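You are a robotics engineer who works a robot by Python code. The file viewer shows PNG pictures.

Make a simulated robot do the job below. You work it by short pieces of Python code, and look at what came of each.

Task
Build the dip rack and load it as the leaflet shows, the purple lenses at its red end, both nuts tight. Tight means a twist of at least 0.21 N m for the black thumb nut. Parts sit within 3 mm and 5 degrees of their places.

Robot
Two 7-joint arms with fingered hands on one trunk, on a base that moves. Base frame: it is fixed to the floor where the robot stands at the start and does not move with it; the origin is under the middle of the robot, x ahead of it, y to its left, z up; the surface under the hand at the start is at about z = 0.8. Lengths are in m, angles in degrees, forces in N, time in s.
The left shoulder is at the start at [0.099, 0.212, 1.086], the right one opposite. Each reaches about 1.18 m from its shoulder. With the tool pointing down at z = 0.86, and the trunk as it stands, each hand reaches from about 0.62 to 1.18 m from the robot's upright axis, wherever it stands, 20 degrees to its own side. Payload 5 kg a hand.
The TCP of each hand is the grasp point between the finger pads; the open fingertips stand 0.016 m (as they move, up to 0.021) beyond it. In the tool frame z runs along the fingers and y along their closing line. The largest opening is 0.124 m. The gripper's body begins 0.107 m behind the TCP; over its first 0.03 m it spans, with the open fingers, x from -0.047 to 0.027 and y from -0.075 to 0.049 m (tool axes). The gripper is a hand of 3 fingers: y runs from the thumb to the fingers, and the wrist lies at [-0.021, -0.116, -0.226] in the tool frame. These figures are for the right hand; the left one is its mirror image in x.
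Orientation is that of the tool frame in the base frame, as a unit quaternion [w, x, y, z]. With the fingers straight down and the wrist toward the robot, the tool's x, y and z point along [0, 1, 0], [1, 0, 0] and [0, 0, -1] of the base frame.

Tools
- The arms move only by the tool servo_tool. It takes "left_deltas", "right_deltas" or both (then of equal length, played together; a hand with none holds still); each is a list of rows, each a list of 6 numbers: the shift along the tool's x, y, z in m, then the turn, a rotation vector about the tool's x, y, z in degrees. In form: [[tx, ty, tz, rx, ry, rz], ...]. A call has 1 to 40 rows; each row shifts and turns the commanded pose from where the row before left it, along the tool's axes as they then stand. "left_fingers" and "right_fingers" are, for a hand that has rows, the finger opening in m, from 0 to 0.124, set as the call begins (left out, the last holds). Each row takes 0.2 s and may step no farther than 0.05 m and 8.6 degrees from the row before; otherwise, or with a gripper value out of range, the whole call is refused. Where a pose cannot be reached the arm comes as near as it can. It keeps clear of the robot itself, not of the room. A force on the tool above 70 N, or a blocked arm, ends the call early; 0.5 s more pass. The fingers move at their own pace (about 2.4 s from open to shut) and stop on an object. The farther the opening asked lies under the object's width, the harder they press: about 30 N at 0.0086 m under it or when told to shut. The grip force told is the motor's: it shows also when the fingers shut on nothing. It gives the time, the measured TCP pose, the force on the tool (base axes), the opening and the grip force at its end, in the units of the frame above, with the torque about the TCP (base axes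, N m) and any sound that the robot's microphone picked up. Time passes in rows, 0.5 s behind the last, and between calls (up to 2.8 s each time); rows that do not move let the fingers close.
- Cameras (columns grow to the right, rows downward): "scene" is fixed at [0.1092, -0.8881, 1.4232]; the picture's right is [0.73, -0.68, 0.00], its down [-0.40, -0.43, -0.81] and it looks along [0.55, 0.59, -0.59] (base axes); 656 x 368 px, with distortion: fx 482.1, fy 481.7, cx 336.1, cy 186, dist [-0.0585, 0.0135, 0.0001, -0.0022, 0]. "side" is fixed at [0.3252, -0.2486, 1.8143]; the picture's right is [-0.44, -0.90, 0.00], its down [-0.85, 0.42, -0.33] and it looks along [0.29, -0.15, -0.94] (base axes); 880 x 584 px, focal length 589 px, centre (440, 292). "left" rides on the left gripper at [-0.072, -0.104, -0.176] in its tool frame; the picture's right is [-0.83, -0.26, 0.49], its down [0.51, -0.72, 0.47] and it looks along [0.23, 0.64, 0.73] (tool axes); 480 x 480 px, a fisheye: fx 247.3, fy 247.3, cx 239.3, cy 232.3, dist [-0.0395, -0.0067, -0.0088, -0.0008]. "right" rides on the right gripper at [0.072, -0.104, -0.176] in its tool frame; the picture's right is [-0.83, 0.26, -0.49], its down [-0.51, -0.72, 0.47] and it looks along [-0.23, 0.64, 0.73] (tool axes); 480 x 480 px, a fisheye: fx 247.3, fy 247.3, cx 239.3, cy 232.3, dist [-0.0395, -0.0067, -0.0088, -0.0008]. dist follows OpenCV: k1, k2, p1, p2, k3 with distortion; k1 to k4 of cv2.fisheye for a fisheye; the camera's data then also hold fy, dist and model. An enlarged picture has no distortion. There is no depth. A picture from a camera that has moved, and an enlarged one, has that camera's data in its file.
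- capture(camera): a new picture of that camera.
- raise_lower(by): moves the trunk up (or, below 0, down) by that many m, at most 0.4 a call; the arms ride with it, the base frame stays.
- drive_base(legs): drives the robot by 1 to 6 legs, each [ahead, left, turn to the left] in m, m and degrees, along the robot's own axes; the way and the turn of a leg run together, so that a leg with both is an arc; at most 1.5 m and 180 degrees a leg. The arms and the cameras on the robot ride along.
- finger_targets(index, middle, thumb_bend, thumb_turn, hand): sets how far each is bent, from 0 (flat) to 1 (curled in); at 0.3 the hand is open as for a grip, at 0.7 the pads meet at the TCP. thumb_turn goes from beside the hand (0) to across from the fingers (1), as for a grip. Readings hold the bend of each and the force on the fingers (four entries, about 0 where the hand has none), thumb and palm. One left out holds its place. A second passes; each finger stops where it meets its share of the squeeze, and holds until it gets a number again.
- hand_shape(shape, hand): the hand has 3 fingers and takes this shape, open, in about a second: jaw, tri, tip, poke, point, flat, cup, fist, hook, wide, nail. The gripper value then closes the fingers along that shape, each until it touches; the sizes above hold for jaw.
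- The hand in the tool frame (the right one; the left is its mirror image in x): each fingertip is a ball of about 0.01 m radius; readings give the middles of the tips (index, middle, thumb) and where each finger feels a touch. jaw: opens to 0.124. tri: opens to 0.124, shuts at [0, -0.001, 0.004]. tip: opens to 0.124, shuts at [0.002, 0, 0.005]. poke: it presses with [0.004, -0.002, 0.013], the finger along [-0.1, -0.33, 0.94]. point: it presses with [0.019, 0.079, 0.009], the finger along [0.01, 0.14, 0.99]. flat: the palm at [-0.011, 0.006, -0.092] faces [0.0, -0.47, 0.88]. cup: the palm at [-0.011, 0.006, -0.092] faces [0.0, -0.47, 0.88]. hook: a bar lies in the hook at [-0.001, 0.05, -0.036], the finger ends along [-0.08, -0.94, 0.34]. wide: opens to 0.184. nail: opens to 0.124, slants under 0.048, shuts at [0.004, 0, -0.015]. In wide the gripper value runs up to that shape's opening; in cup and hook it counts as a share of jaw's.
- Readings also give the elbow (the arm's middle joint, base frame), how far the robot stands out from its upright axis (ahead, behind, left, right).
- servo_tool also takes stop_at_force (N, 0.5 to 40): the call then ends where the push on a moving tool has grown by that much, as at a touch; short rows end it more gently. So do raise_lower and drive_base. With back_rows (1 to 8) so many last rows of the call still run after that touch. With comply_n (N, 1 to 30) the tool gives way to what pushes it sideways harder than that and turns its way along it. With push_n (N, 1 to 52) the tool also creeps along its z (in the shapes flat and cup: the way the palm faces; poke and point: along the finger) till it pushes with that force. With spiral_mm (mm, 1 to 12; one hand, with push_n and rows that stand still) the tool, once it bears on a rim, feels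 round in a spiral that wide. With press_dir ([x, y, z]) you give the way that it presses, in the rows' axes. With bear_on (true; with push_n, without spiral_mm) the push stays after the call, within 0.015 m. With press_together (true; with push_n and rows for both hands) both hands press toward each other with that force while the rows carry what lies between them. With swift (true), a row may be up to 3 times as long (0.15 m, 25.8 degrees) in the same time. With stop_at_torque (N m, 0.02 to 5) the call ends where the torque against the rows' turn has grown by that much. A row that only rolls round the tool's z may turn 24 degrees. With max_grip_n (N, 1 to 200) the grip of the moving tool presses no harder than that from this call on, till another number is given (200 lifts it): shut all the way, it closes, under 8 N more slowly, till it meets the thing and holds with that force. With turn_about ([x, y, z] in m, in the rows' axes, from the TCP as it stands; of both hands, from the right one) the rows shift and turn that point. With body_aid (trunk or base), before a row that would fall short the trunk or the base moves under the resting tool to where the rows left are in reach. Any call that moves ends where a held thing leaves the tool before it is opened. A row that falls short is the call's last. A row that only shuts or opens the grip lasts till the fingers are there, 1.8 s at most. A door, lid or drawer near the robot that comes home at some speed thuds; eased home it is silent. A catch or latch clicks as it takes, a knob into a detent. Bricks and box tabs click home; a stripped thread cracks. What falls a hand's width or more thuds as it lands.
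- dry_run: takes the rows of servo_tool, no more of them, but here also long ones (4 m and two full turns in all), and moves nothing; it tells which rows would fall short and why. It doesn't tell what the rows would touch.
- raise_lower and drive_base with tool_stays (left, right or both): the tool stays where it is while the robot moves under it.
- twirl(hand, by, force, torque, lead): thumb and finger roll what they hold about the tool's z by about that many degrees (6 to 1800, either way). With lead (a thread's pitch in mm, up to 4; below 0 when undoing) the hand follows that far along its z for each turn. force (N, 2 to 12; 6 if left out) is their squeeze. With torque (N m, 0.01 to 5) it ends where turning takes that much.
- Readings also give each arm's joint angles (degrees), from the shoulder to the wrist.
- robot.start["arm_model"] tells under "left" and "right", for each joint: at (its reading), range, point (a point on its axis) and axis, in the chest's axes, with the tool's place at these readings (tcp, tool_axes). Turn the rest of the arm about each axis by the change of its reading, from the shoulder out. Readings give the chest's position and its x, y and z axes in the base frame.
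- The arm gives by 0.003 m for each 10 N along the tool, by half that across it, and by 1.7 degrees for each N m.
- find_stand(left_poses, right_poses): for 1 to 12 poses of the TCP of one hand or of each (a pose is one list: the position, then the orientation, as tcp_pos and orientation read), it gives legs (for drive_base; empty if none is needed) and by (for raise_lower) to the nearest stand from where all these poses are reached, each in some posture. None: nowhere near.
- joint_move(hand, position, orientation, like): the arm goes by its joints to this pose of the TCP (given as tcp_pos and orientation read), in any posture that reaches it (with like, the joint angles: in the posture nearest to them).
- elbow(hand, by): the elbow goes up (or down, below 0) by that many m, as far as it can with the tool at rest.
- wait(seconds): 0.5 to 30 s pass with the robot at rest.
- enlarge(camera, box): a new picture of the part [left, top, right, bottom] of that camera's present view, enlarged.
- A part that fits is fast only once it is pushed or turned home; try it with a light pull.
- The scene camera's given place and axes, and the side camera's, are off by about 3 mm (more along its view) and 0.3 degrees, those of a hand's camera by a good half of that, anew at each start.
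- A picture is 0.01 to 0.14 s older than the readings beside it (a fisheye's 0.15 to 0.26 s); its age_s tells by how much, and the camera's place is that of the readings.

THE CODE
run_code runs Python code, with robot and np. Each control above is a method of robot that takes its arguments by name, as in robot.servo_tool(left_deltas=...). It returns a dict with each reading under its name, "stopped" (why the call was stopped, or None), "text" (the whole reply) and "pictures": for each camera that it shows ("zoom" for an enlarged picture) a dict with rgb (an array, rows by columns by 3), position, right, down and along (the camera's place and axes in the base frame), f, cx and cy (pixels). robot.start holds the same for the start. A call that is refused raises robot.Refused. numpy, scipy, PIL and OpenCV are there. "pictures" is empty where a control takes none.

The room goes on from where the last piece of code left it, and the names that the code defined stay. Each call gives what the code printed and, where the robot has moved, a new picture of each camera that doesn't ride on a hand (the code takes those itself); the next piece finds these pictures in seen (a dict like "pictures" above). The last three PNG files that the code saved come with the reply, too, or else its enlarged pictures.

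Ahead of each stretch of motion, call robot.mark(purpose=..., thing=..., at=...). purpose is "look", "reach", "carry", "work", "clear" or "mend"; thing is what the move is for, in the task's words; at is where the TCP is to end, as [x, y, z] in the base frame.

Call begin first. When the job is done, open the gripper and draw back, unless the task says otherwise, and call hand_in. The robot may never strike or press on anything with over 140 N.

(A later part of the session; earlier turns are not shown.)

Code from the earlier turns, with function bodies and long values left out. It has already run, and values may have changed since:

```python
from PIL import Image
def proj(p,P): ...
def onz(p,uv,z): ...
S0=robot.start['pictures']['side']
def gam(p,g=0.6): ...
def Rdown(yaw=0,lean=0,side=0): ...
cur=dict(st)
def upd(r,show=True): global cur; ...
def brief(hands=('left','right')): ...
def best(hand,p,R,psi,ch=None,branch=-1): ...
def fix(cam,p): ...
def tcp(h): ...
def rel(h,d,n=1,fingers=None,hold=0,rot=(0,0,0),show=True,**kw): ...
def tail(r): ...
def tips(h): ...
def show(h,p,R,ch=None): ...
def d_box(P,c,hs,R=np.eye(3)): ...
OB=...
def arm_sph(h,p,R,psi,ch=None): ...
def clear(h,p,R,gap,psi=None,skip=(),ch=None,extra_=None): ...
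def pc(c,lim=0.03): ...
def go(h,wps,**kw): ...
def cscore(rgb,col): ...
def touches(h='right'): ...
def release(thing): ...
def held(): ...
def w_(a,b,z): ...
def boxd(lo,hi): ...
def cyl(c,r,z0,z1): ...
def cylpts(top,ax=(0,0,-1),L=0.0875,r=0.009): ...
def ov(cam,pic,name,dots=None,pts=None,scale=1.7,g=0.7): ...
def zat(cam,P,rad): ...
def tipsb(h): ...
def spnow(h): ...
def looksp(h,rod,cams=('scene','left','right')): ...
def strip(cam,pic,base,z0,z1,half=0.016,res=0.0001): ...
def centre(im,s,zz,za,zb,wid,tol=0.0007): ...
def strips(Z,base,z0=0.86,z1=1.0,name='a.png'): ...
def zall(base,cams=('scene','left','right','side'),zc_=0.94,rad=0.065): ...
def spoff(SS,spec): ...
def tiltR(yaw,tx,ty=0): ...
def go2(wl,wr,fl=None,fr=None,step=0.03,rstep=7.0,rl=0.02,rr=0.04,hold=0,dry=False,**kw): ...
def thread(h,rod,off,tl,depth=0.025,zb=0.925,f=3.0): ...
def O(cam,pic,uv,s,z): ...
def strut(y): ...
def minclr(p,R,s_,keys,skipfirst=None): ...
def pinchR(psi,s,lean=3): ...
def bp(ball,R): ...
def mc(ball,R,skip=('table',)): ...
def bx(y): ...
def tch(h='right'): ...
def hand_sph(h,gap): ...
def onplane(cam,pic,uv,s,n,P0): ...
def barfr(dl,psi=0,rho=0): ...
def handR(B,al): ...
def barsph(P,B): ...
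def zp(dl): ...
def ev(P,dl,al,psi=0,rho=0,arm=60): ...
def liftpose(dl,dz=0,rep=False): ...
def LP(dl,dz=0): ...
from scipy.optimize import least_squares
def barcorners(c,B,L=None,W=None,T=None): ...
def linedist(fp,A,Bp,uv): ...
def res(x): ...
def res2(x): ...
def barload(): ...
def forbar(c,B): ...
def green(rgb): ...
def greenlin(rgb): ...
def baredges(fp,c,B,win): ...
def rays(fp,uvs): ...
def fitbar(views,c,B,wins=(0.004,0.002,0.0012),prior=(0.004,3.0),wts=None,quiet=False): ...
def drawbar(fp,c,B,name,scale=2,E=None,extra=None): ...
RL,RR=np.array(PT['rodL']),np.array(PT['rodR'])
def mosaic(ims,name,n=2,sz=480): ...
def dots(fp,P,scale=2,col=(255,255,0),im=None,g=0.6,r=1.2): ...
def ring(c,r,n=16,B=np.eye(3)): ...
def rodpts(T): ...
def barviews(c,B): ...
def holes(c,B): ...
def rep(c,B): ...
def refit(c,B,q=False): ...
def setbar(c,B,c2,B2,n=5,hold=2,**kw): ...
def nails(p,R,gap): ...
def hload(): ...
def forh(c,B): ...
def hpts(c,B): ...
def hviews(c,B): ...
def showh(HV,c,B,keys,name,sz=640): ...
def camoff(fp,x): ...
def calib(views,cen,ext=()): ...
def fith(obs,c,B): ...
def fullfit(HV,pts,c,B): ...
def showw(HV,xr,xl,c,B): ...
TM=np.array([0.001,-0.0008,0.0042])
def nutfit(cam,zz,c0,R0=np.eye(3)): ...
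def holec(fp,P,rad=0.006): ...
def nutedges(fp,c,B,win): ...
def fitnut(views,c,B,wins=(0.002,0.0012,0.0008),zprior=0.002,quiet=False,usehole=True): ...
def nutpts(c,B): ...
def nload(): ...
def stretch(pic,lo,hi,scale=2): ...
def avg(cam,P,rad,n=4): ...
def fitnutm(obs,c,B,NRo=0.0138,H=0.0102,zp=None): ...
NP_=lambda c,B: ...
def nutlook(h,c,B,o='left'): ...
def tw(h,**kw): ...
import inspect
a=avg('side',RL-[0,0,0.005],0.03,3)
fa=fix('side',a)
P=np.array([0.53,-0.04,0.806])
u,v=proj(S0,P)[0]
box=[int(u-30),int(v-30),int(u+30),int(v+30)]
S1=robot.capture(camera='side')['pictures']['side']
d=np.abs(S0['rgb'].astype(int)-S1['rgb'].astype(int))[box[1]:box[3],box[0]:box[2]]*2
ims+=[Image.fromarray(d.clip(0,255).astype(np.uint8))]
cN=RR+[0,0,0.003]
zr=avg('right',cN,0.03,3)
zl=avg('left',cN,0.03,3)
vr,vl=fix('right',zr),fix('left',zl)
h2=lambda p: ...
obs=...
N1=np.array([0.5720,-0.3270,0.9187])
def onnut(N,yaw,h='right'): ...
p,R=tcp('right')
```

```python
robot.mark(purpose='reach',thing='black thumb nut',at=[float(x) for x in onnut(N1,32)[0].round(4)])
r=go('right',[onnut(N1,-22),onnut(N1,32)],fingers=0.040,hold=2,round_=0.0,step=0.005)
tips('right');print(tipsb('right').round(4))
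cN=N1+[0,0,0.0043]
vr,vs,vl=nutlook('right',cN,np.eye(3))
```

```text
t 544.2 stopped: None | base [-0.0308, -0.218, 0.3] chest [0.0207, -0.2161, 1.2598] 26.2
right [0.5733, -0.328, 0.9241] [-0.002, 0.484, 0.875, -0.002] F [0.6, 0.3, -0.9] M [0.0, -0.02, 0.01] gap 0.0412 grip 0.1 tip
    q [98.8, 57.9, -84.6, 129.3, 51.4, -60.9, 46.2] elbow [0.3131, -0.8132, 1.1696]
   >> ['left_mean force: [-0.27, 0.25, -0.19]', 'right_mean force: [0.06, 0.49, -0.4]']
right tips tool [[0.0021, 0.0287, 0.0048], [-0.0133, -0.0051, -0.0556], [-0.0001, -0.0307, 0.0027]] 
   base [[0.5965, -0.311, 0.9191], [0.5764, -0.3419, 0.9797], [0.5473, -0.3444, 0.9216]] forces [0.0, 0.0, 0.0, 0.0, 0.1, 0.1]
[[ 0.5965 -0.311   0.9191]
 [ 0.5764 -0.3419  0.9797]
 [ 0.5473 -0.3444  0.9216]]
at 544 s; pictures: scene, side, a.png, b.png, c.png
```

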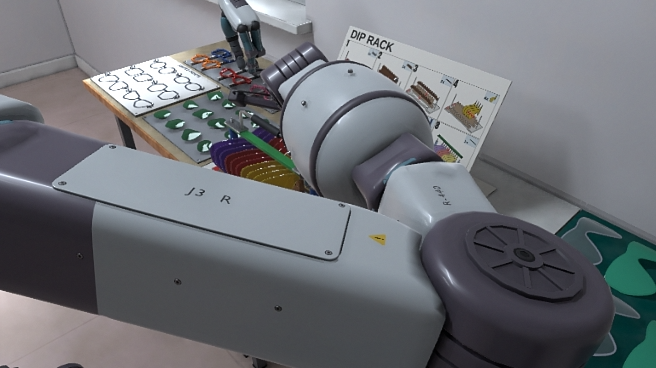

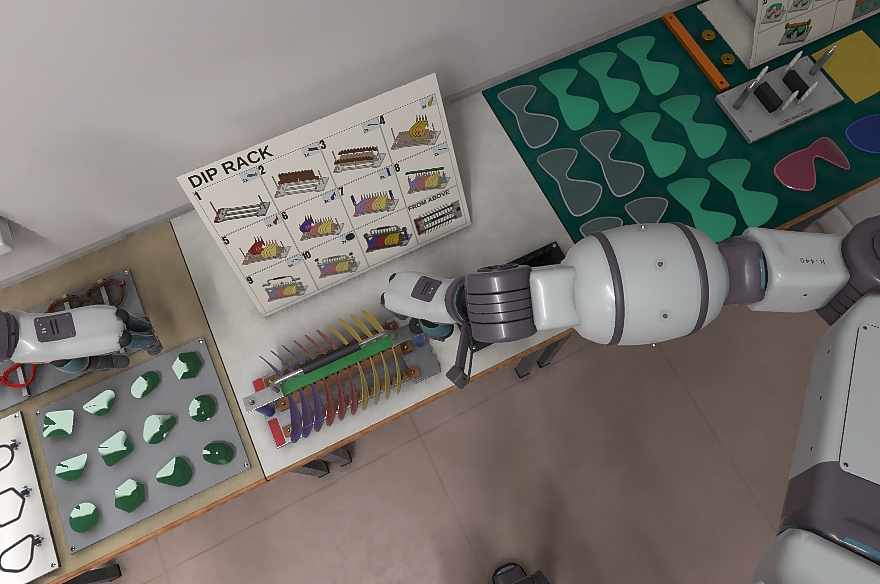

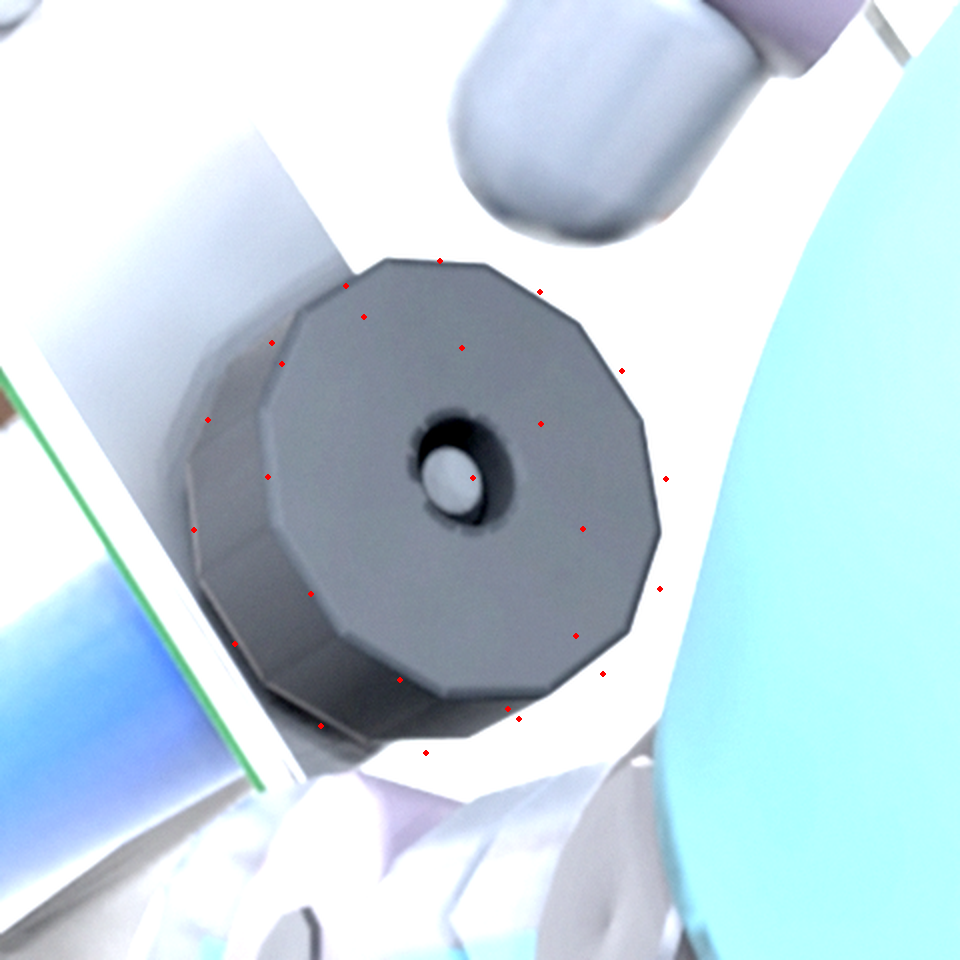

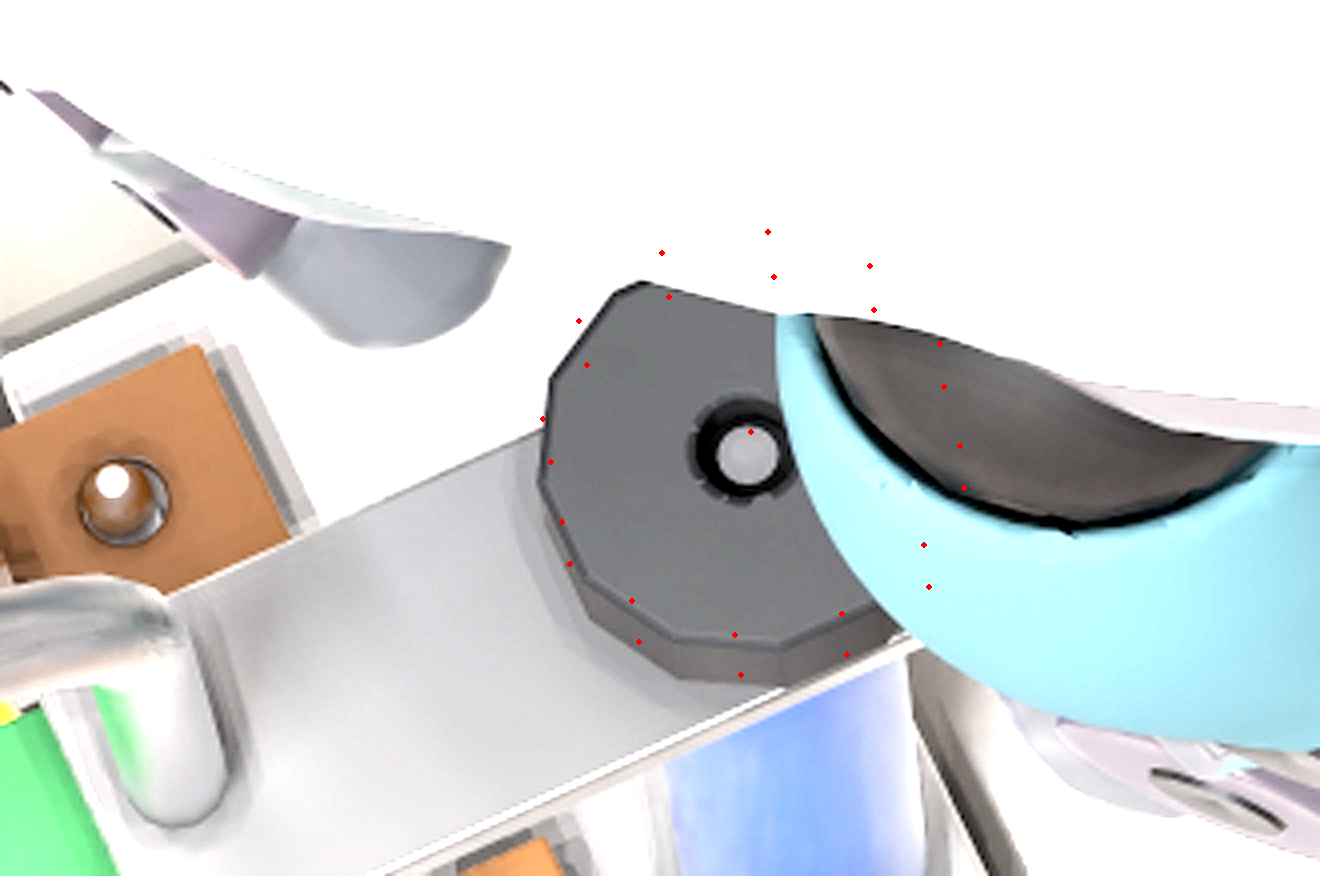

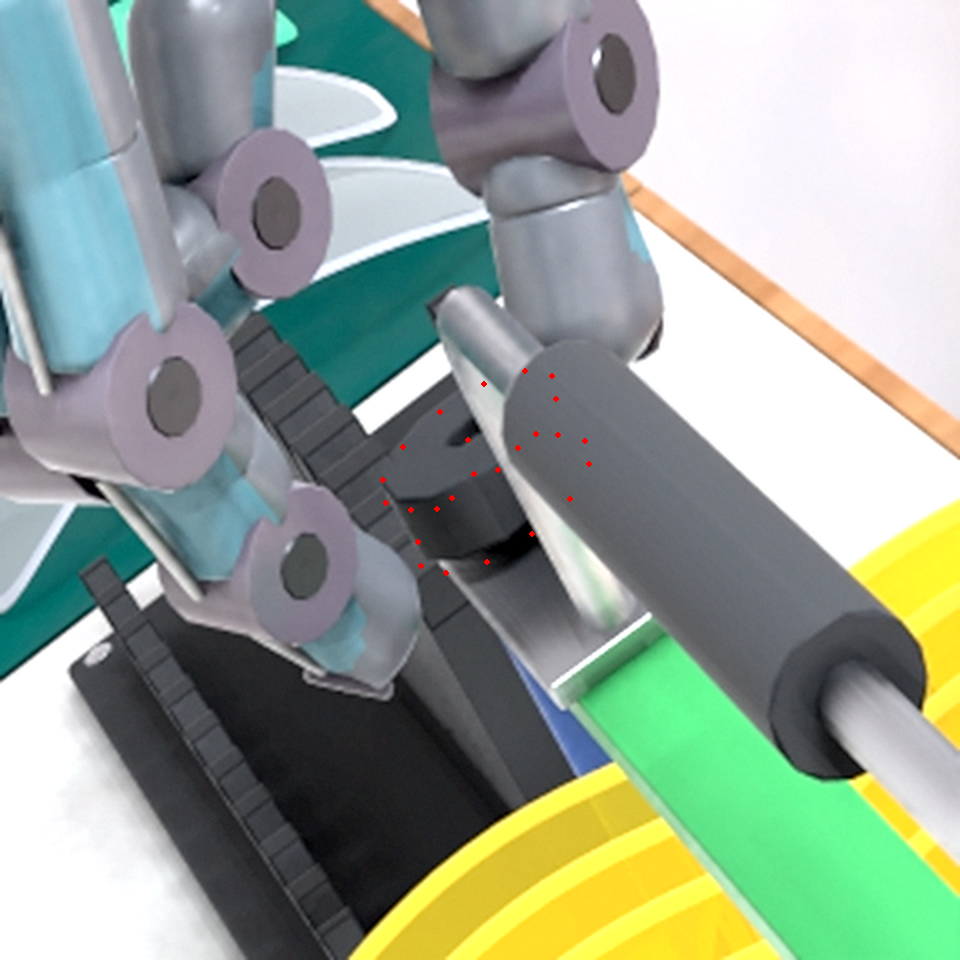

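```python
robot.mark(purpose='work',thing='black thumb nut',at=[0.5727,-0.3268,0.9231])
r=rel('right',[-0.0006,0.0012,-0.001],n=1,fingers=0.0,hold=5,max_grip_n=22)
tips('right');print(touches('right'));print(cur['right_mean force'])
```

```text
t 545.9 stopped: None | base [-0.0308, -0.2179, 0.3] chest [0.0208, -0.2158, 1.2598] 26.2
right [0.572, -0.3258, 0.9239] [-0.003, 0.484, 0.875, -0.002] F [-0.8, 0.9, 0.5] M [0.0, 0.01, 0.03] gap 0.0245 grip 16.5 tip
    q [98.6, 57.8, -84.6, 129.4, 51.1, -61.0, 46.6] elbow [0.3142, -0.8137, 1.169]
   >> ['left_mean force: [-0.04, 0.23, -0.01]', 'right_mean force: [-0.24, 0.28, -0.27]', 'right_touch: [[-0.0002, 0.013, 0.0051], -, [0.0009, -0.0153, 0.0032]]']
right tips tool [[0.0017, 0.0194, 0.005], [-0.0126, -0.0035, -0.0631], [0.0003, -0.0238, 0.0032]] 
   base [[0.5875, -0.3141, 0.9188], [0.5762, -0.3383, 0.987], [0.5517, -0.3382, 0.9209]] forces [9.3, 0.0, 0.0, 0.1, 8.8, 0.0]
[[-0.0002, 0.013, 0.0051], None, [0.0009, -0.0153, 0.0032]]
[-0.24, 0.28, -0.27]
at 546 s; pictures: scene, side
```

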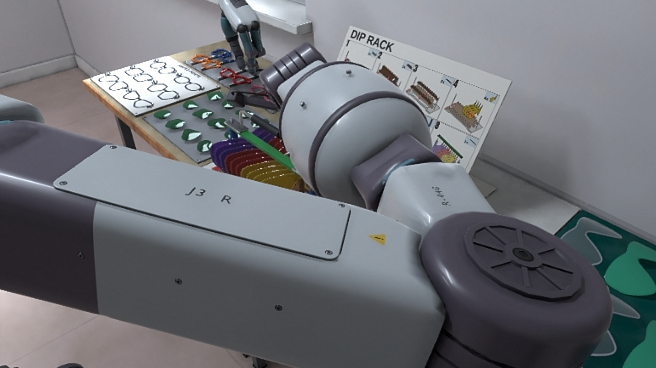

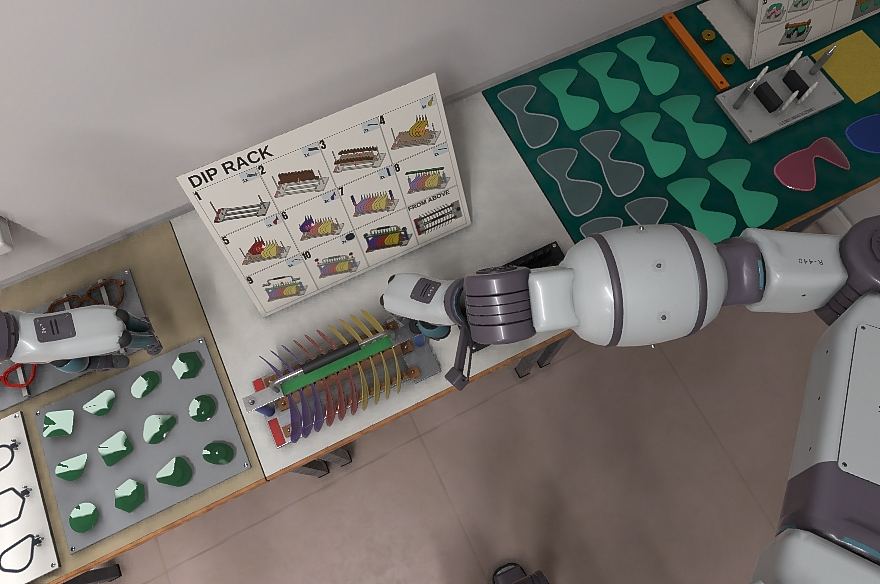

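```python
ref_n=avg('side',cN,0.02,3);ref_L=avg('side',RL,0.02,2)
def roll(h,deg,n,hold=2,**kw):
    t=TM*([1,1,1] if h=='right' else [-1,1,1])
    r=robot.servo_tool(**{h+'_deltas':[[0,0,0,0,0,deg/n]]*n+[[0.]*6]*hold},turn_about=[float(t[0]),float(t[1]),0.],**kw);upd(r,False)
    brief([h]);tail(r);p,R=tcp(h);print('yaw',round(np.degrees(np.arctan2(R[1,1],R[0,1])),1),'forces',cur[h+'_finger forces'],cur[h+'_fingertips']);return r
r=roll('right',12,8,right_fingers=0.0,max_grip_n=200,stop_at_torque=0.25)
n2=avg('side',cN,0.02,3);L2=avg('side',RL,0.02,2)
mosaic([stretch(ref_n,5,110,1),stretch(n2,5,110,1),stretch(ref_L,20,220,1),stretch(L2,20,220,1)],'a.png',2,660)
```

```text
t 549.0 stopped: None | base [-0.0308, -0.218, 0.3] chest [0.0205, -0.2158, 1.2598] 26.2
right [0.572, -0.3253, 0.9239] [0.0, 0.573, 0.82, 0.001] F [-2.2, 1.5, 0.6] M [0.02, -0.01, 0.17] gap 0.0218 grip 29.9 tip
    q [96.8, 55.8, -83.2, 131.4, 44.0, -69.8, 60.8] elbow [0.3208, -0.8056, 1.1562]
   >> ['left_mean force: [0.07, -0.11, 0.05]', 'right_mean force: [-2.31, 1.58, 0.17]', 'right_touch: [[0.0021, 0.0123, 0.0036], -, [-0.0019, -0.016, 0.0037]]']
yaw 20.1 forces [28.9, 0.0, 0.0, 0.1, 28.5, 0.1] [[0.0011, 0.0181, 0.0039], [-0.0123, -0.0027, -0.071], [-0.0011, -0.0228, 0.0033]]
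at 549 s; pictures: scene, side, a.png
```

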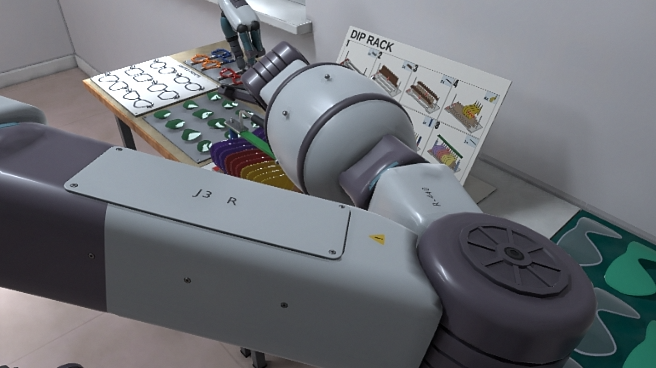

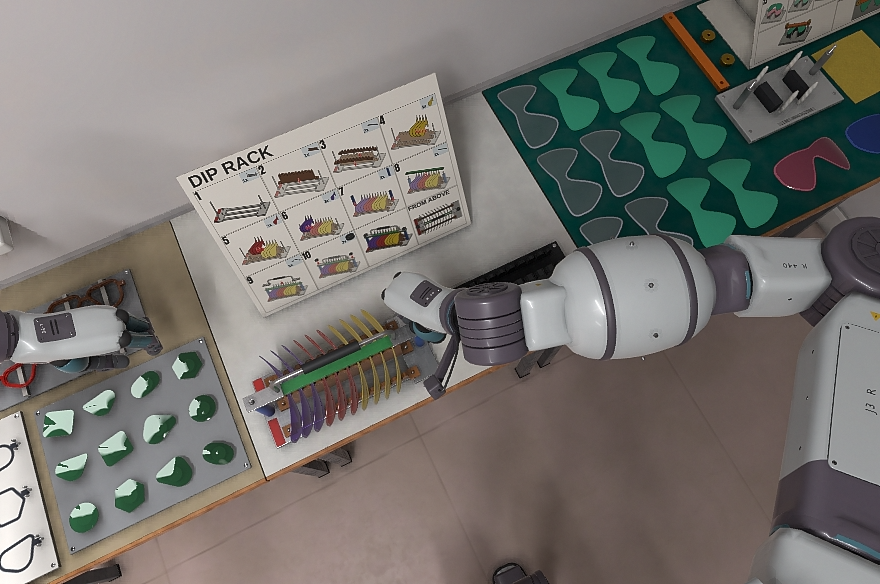

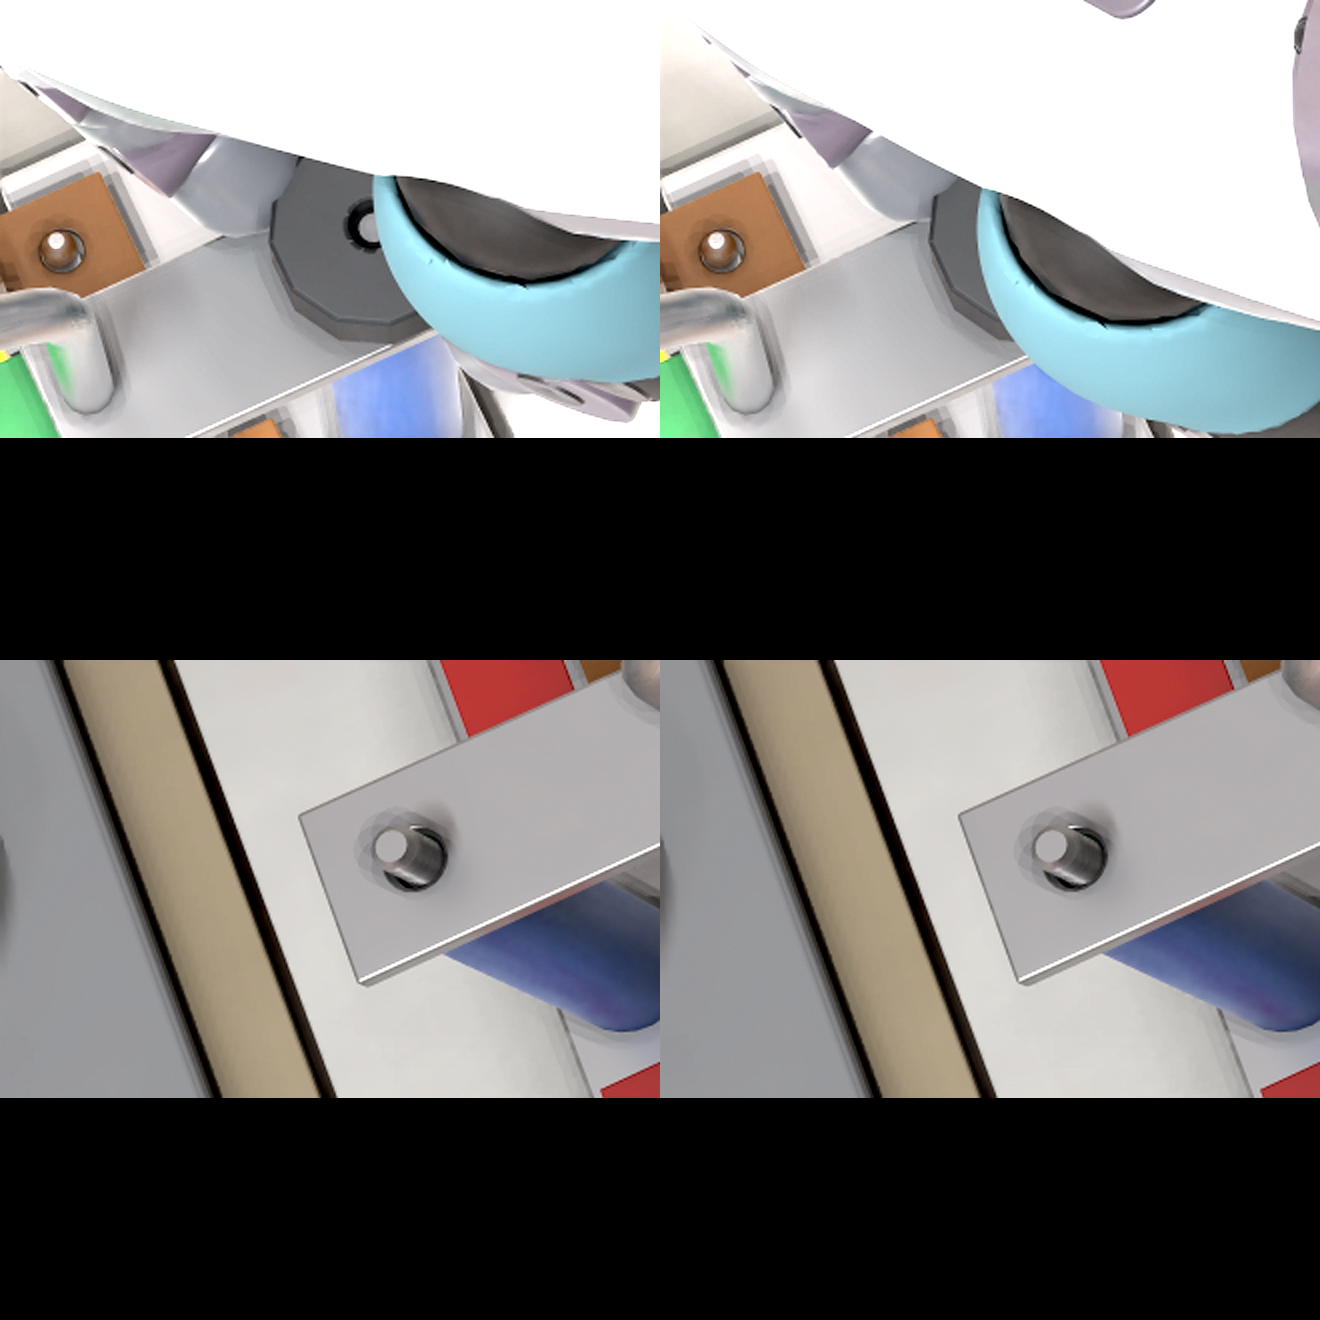

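```python
ref_r=avg('right',cN,0.02,2)
r=roll('right',20,10,stop_at_torque=0.11)
n3=avg('side',cN,0.02,3);L3=avg('side',RL,0.02,2);r3=avg('right',cN,0.02,2)
mosaic([stretch(ref_r,5,110,1),stretch(r3,5,110,1),stretch(n3,5,110,1),stretch(L3,20,220,1)],'a.png',2,660)
```

```text
t 551.6 stopped: None | base [-0.0308, -0.218, 0.3] chest [0.0205, -0.2162, 1.2601] 26.2
right [0.5723, -0.327, 0.9238] [0.0, 0.705, 0.709, 0.001] F [-1.7, -0.6, 0.2] M [0.01, -0.03, 0.27] gap 0.0214 grip 29.9 tip
    q [95.4, 51.3, -82.4, 132.6, 38.1, -85.6, 80.7] elbow [0.3469, -0.7797, 1.1389]
   >> ['left_mean force: [-0.02, -0.05, -0.31]', 'right_mean force: [-0.9, -1.44, -0.18]', 'right_touch: [[0.0031, 0.0119, 0.0037], -, [-0.0015, -0.0137, 0.0027]]']
yaw 0.3 forces [26.7, 0.0, 0.0, 0.0, 27.8, 0.1] [[0.0028, 0.0182, 0.0045], [-0.0123, -0.0027, -0.071], [-0.0023, -0.0205, 0.0026]]
at 552 s; pictures: scene, side, a.png
```

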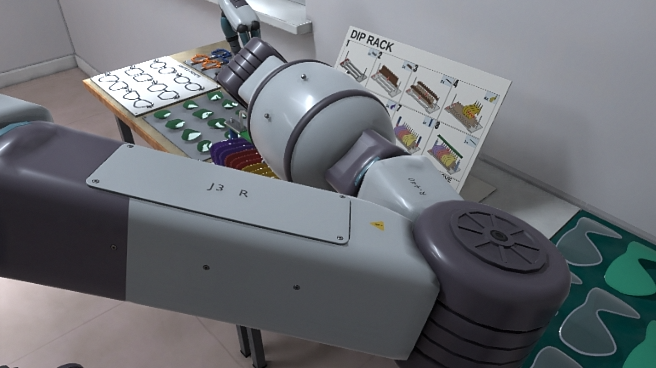

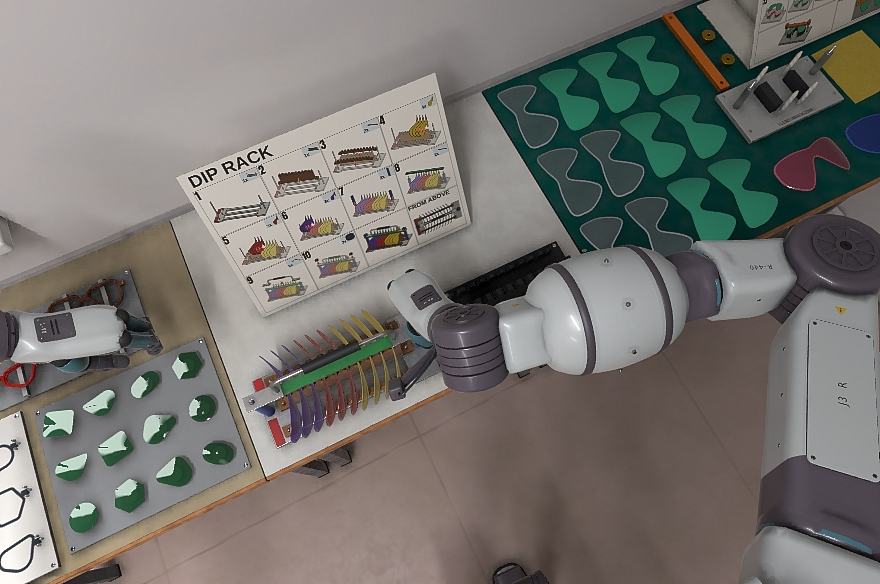

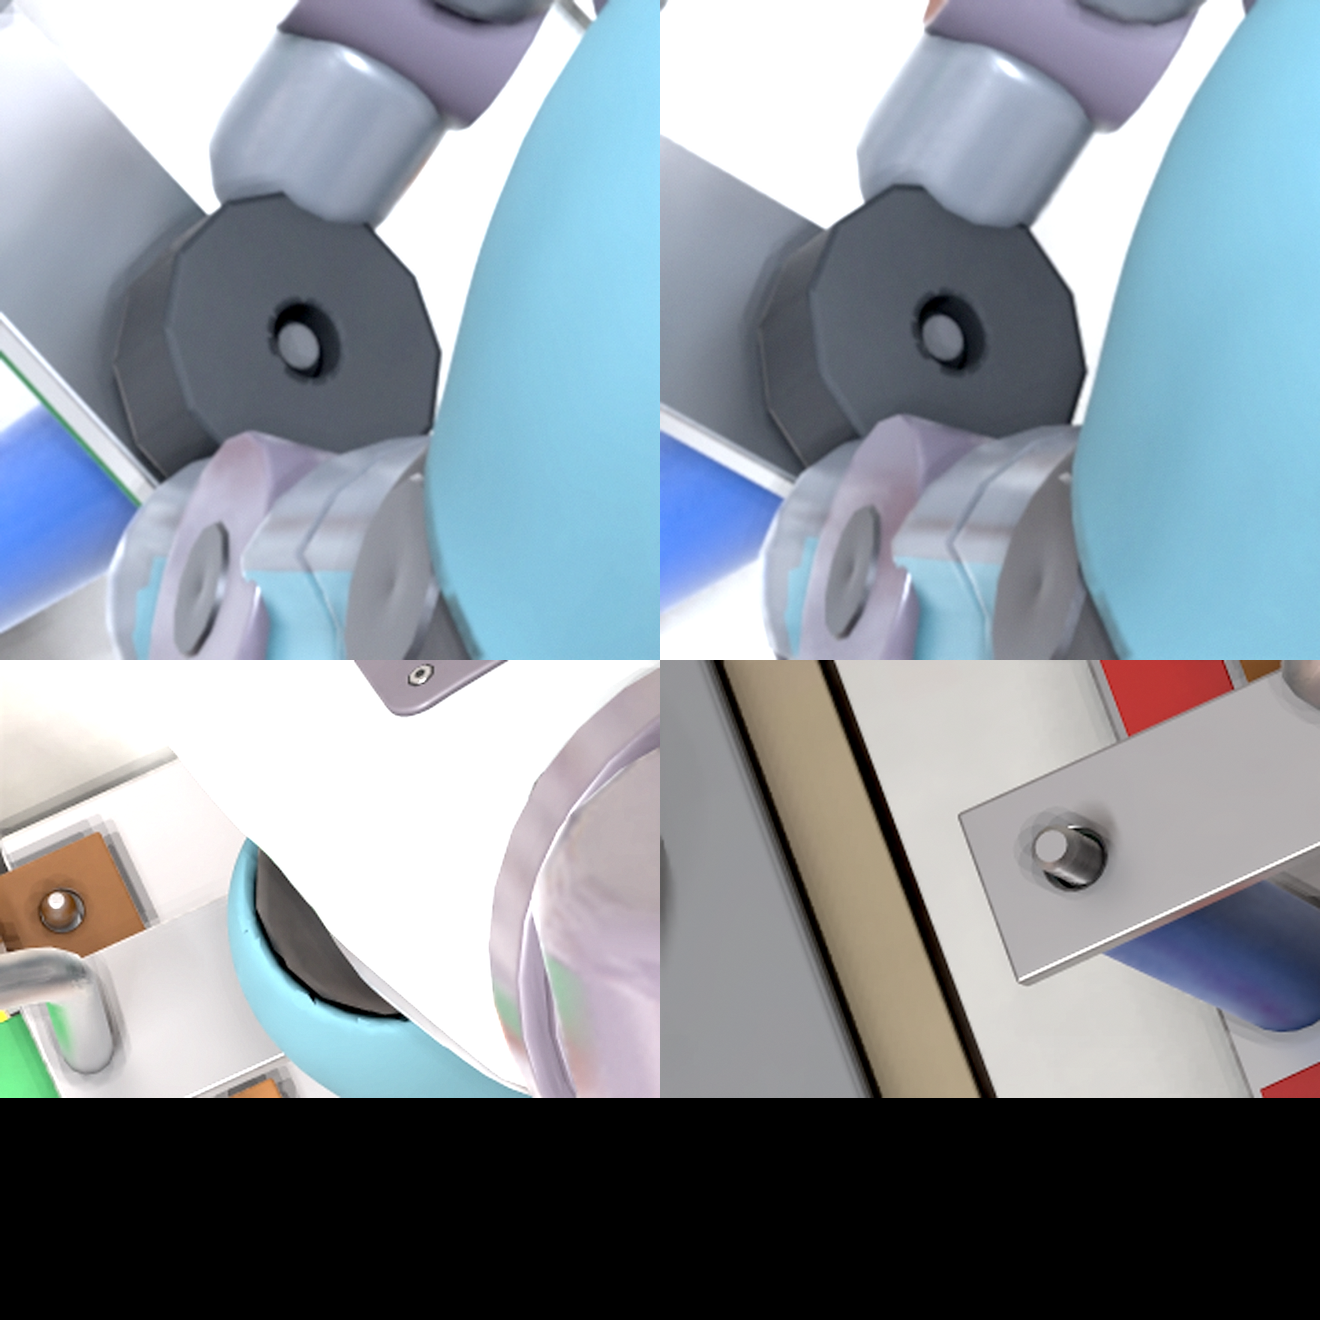

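```python
def nutang(v,pts,sc,z=0.9232):
    P=np.array([onz(v,((p[0]+.5)/sc-.5,(p[1]+.5)/sc-.5),z)[:2] for p in pts])
    s=least_squares(lambda c:np.linalg.norm(P-c[:2],axis=1)-c[2],np.r_[P.mean(0),0.0138]);c=s.x
    a=np.degrees(np.arctan2(*(P-c[:2]).T[::-1]))%30
    print('c',c.round(4),'angles mod 30',a.round(1))
nutang(vr,[(388,259),(487,264),(580,323),(642,420),(660,530),(628,633),(547,694),(445,697),(345,635),(276,524),(263,410),(303,312)],2)
nutang(fix('right',ref_r),[(285,192),(414,277),(440,352),(433,428),(184,255),(166,330),(192,409)],660/480)
nutang(fix('right',r3),[(231,185),(412,294),(426,372),(180,222),(151,291),(159,370)],660/480)
mosaic([stretch(ref_r,10,60,2),stretch(r3,10,60,2)],'a.png',2,900)
```

```text
c [ 0.5717 -0.3265  0.0137] angles mod 30 [13.8 14.3 14.3 14.3 14.6 13.9 13.4 14.5 14.9 13.4 14.5 14.6]
c [ 0.5702 -0.3269  0.0137] angles mod 30 [17.7 14.2 14.2 13.8 13.3 13.6 12.7]
c [ 0.5702 -0.3248  0.0137] angles mod 30 [14.3 13.2 13.  12.5 13.4 12.1]
at 552 s; pictures: a.png
```

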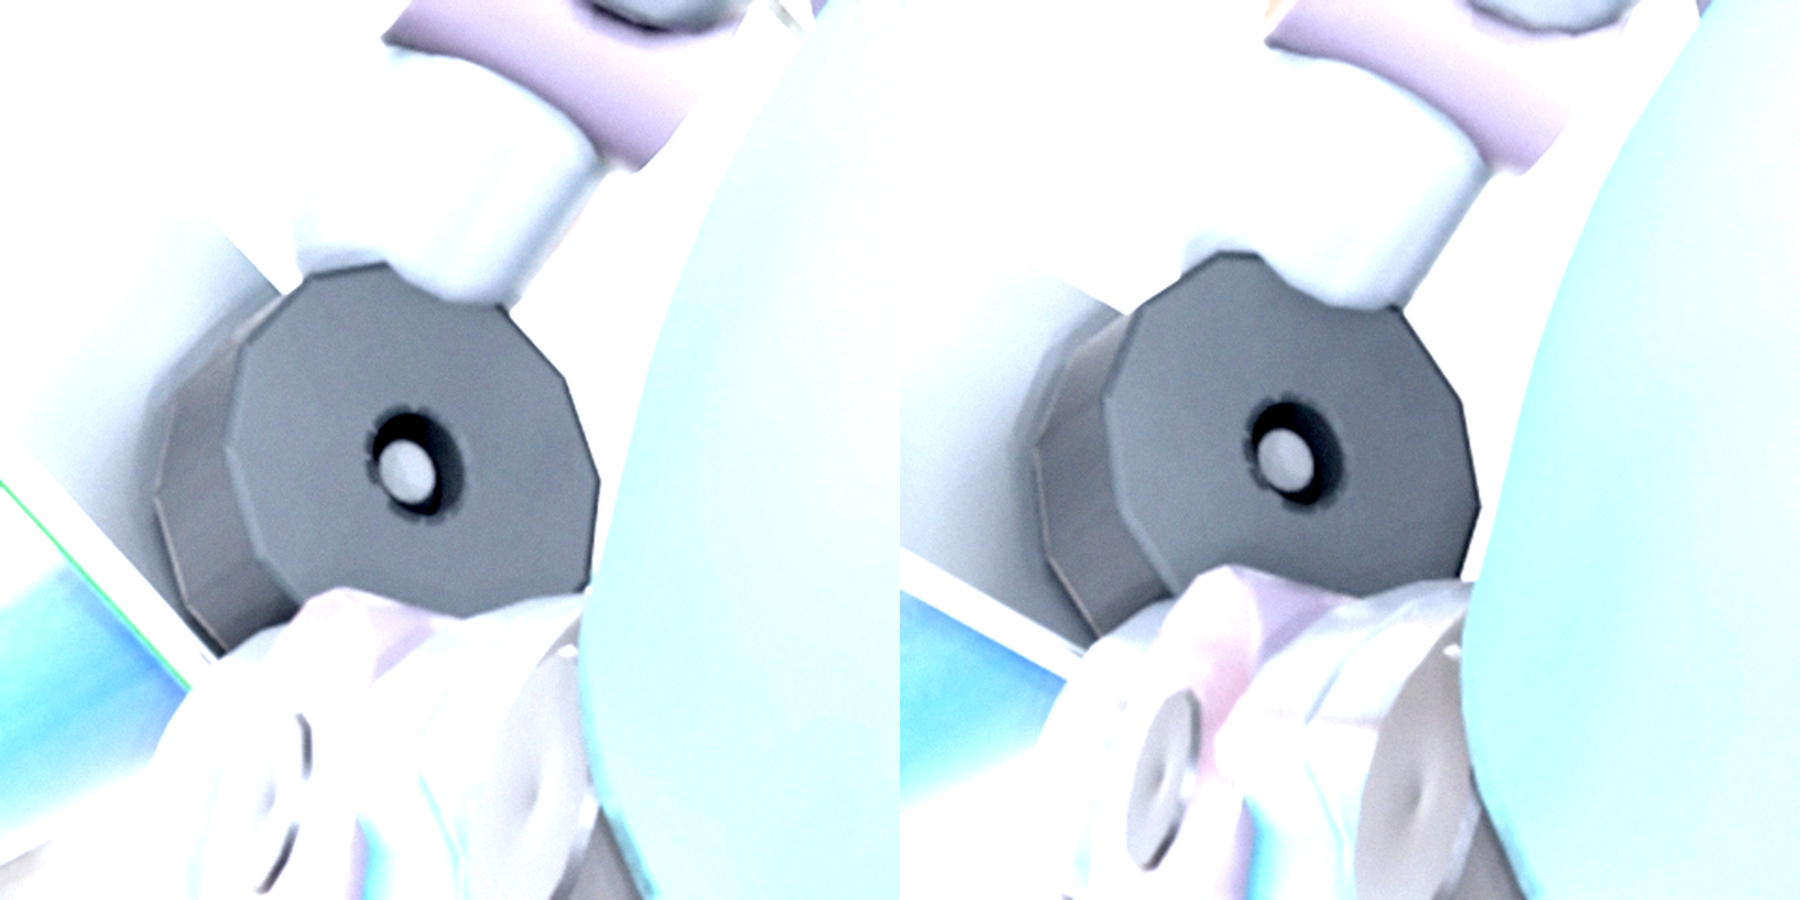

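```python
print({k:(np.round(v,3).tolist() if isinstance(v,np.ndarray) else type(v)) for k,v in OB.items()} if isinstance(OB,dict) else OB)
L=robot.capture(camera='left')['pictures']['left'];Image.fromarray(gam(L,0.8)).resize((960,960),Image.LANCZOS).save('a.png')
```

```text
{'leaflet': <class 'function'>, 'plate': <class 'function'>, 'wall': <class 'function'>, 'table': <class 'function'>, 'lenses': <class 'function'>, 'rods': <class 'function'>, 'tall': <class 'function'>, 'sill': <class 'function'>, 'handle': <class 'function'>, 'holder': <class 'function'>, 'spR': <class 'function'>, 'spL': <class 'function'>, 'strutR': <class 'function'>, 'strutL': <class 'function'>, 'foot': <class 'function'>, 'bar': <class 'function'>}
at 552 s; pictures: a.png
```

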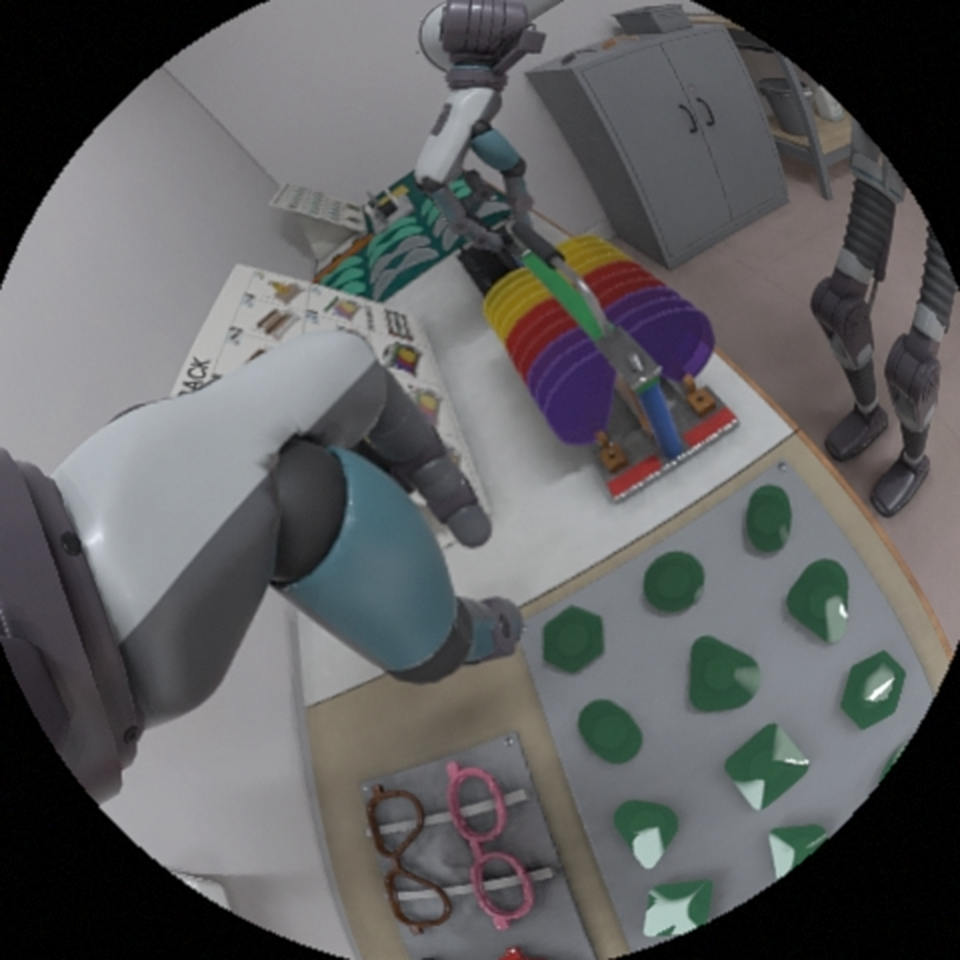

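```python
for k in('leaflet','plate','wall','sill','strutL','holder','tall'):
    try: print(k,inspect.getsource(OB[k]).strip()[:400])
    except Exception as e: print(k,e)
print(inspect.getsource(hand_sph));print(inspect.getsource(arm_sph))
N2=np.array([0.961,-0.174,0.8151])
TML=TM*[-1,1,1]
for yaw in(-80,-90,-100,-110):
  for tx in(0,5,8,11,14):
    for ty in(0,):
        R=tiltR(yaw,tx,ty);p=N2+[0,0,-0.003]-R@TML
        print(yaw,tx,ty,R[:,2].round(2),pc(clear('left',p,R,0.04,psi=60,skip=('table',)),0.035))
```

```text
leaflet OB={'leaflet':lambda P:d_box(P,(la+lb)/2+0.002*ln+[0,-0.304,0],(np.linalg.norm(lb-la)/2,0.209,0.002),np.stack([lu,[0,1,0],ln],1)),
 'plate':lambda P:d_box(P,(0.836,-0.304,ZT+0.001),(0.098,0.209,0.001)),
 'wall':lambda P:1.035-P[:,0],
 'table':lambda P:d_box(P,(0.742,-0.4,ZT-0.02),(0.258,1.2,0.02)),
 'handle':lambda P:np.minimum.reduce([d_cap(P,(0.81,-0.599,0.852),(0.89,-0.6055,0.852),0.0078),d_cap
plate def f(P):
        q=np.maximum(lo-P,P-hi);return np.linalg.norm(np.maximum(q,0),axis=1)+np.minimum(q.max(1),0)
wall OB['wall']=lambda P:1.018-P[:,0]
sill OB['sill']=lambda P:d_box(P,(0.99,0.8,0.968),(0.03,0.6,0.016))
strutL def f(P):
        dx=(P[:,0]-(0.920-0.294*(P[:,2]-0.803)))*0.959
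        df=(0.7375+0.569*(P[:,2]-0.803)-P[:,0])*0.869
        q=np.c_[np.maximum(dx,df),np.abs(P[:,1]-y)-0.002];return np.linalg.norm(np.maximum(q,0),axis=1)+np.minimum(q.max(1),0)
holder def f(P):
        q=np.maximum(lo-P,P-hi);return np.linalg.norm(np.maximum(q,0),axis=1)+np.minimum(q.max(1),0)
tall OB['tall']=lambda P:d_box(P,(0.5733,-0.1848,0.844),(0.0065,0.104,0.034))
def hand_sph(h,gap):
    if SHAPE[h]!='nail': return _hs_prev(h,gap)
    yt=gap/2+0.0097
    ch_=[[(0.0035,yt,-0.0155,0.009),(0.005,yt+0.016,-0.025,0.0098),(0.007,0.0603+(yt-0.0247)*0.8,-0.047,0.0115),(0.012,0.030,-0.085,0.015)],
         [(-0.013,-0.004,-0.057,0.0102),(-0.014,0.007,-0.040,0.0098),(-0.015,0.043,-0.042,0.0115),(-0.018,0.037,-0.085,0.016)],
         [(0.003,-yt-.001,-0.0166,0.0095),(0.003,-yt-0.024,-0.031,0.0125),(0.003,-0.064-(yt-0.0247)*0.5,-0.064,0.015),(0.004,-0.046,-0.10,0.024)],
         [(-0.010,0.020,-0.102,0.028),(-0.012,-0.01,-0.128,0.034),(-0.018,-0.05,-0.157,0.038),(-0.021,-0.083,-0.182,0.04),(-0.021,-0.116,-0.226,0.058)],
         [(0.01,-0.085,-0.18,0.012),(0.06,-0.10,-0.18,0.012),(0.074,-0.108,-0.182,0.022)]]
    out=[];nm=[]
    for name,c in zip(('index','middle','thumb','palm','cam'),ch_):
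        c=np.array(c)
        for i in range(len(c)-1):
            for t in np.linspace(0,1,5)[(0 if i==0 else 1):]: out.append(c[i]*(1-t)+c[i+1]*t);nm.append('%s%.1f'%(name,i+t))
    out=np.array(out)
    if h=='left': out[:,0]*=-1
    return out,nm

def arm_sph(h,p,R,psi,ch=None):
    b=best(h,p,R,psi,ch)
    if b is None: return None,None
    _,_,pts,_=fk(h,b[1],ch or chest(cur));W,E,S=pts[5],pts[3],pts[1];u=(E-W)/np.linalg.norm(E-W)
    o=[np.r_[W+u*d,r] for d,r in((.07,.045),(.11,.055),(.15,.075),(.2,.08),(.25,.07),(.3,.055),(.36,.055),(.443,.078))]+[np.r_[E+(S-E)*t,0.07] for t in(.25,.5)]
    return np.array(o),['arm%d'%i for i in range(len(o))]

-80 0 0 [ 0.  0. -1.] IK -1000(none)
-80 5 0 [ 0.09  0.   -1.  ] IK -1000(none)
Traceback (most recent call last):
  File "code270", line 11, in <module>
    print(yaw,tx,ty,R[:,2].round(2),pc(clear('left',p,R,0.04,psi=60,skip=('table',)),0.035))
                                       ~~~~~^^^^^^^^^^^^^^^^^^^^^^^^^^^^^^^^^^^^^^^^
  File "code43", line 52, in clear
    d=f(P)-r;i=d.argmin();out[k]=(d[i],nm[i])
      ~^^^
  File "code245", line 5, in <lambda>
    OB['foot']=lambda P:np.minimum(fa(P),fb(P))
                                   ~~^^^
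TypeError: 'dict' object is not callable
at 552 s; pictures: none, as the robot has not moved
```

```python
OB['foot']=lambda P:np.minimum(d_box(P,(0.5748,-0.064,0.9075),(0.012,0.03,0.0015)),d_box(P,(0.5718,-0.308,0.9075),(0.012,0.03,0.0015)))
RL=np.array([0.5750,-0.0460,0.9205]);RR=np.array([0.5712,-0.3260,0.9206]);RC=(RL+RR)/2
for yaw in(-80,-90,-100,-110):
  for tx in(5,8,11,14):
        R=tiltR(yaw,tx,0);p=N2+[0,0,-0.003]-R@TML
        print(yaw,tx,R[:,2].round(2),pc(clear('left',p,R,0.04,skip=('table',)),0.035),[ (ps,round(b[2])) for ps in(30,45,60,75,90) for b in[best('left',p,R,ps)] if b])
s_,nm_=hand_sph('left',0.04)
for x,n in zip(s_,nm_): 
    if n.endswith('.0'): print(n,x.round(4))
```

```text
-80 5 [ 0.09  0.   -1.  ] leaflet -7(cam2.0), wall 17(palm4.0), plate 18(thumb0.0) []
-80 8 [ 0.14  0.   -0.99] leaflet -8(cam2.0), plate 18(thumb0.0), wall 28(middle3.0) [(30, 17), (45, 17), (60, 17), (75, 17), (90, 17)]
-80 11 [ 0.19  0.   -0.98] leaflet -8(cam2.0), plate 18(thumb0.0), wall 31(middle2.0), strutL 33(palm1.0) [(30, 27), (45, 27), (60, 27), (75, 27), (90, 27)]
-80 14 [ 0.24  0.   -0.97] leaflet -11(palm4.0), plate 18(thumb0.0), strutL 27(palm1.0), wall 34(middle2.0) [(30, 28), (45, 32), (60, 34), (75, 34), (90, 34)]
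-90 5 [ 0.09  0.   -1.  ] wall -3(palm4.0), leaflet 12(cam2.0), plate 20(index0.0) []
-90 8 [ 0.14  0.   -0.99] wall 9(palm4.0), leaflet 10(cam2.0), plate 20(index0.0), strutL 34(index3.0) []
-90 11 [ 0.19  0.   -0.98] leaflet 6(palm4.0), plate 20(index0.0), wall 21(palm4.0), strutL 30(index3.0) []
-90 14 [ 0.24  0.   -0.97] leaflet -2(palm4.0), plate 20(index0.0), strutL 26(index3.0), wall 33(palm4.0) [(30, 21), (45, 21), (60, 21), (75, 21), (90, 21)]
-100 5 [ 0.09  0.   -1.  ] wall -22(palm4.0), plate 15(index0.0), strutL 30(index0.0), leaflet 31(cam2.0) []
-100 8 [ 0.14  0.   -0.99] wall -10(palm4.0), plate 15(index0.0), leaflet 27(cam2.0), strutL 28(index3.0) []
-100 11 [ 0.19  0.   -0.98] wall 2(palm4.0), plate 15(index0.0), leaflet 19(palm4.0), strutL 24(index3.0) []
-100 14 [ 0.24  0.   -0.97] leaflet 8(palm4.0), wall 14(palm4.0), plate 15(index0.0), strutL 20(index3.0) []
-110 5 [ 0.09  0.   -1.  ] wall -41(palm4.0), plate 10(index0.0), strutL 25(index0.0) []
-110 8 [ 0.14  0.   -0.99] wall -28(palm4.0), plate 10(index0.0), strutL 23(index3.0) []
-110 11 [ 0.19  0.   -0.98] wall -16(palm4.0), plate 10(index0.0), strutL 19(index3.0), leaflet 32(palm4.0) []
-110 14 [ 0.24  0.   -0.97] wall -4(palm4.0), plate 10(index0.0), strutL 15(index3.0), leaflet 20(palm4.0) []
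index0.0 [-0.003   0.0297  0.005   0.0102]
index1.0 [-0.004   0.0353 -0.0131  0.0098]
index2.0 [-0.007   0.0406 -0.042   0.0115]
index3.0 [-0.012  0.03  -0.085  0.015]
middle0.0 [ 0.013  -0.004  -0.056   0.0102]
middle1.0 [ 0.014   0.007  -0.04    0.0098]
middle2.0 [ 0.015   0.043  -0.042   0.0115]
middle3.0 [ 0.018  0.037 -0.085  0.016]
thumb0.0 [-0.     -0.0307  0.003   0.0105]
thumb1.0 [-0.001  -0.042  -0.021   0.0115]
thumb2.0 [-0.003 -0.052 -0.056  0.015]
thumb3.0 [-0.004 -0.046 -0.1    0.024]
palm0.0 [ 0.01   0.02  -0.102  0.028]
palm1.0 [ 0.012 -0.01  -0.128  0.034]
palm2.0 [ 0.018 -0.05  -0.157  0.038]
palm3.0 [ 0.021 -0.083 -0.182  0.04 ]
palm4.0 [ 0.021 -0.116 -0.226  0.058]
cam0.0 [-0.01  -0.085 -0.18   0.012]
cam1.0 [-0.06  -0.1   -0.18   0.012]
cam2.0 [-0.074 -0.108 -0.182  0.022]
at 552 s; pictures: none, as the robot has not moved
```

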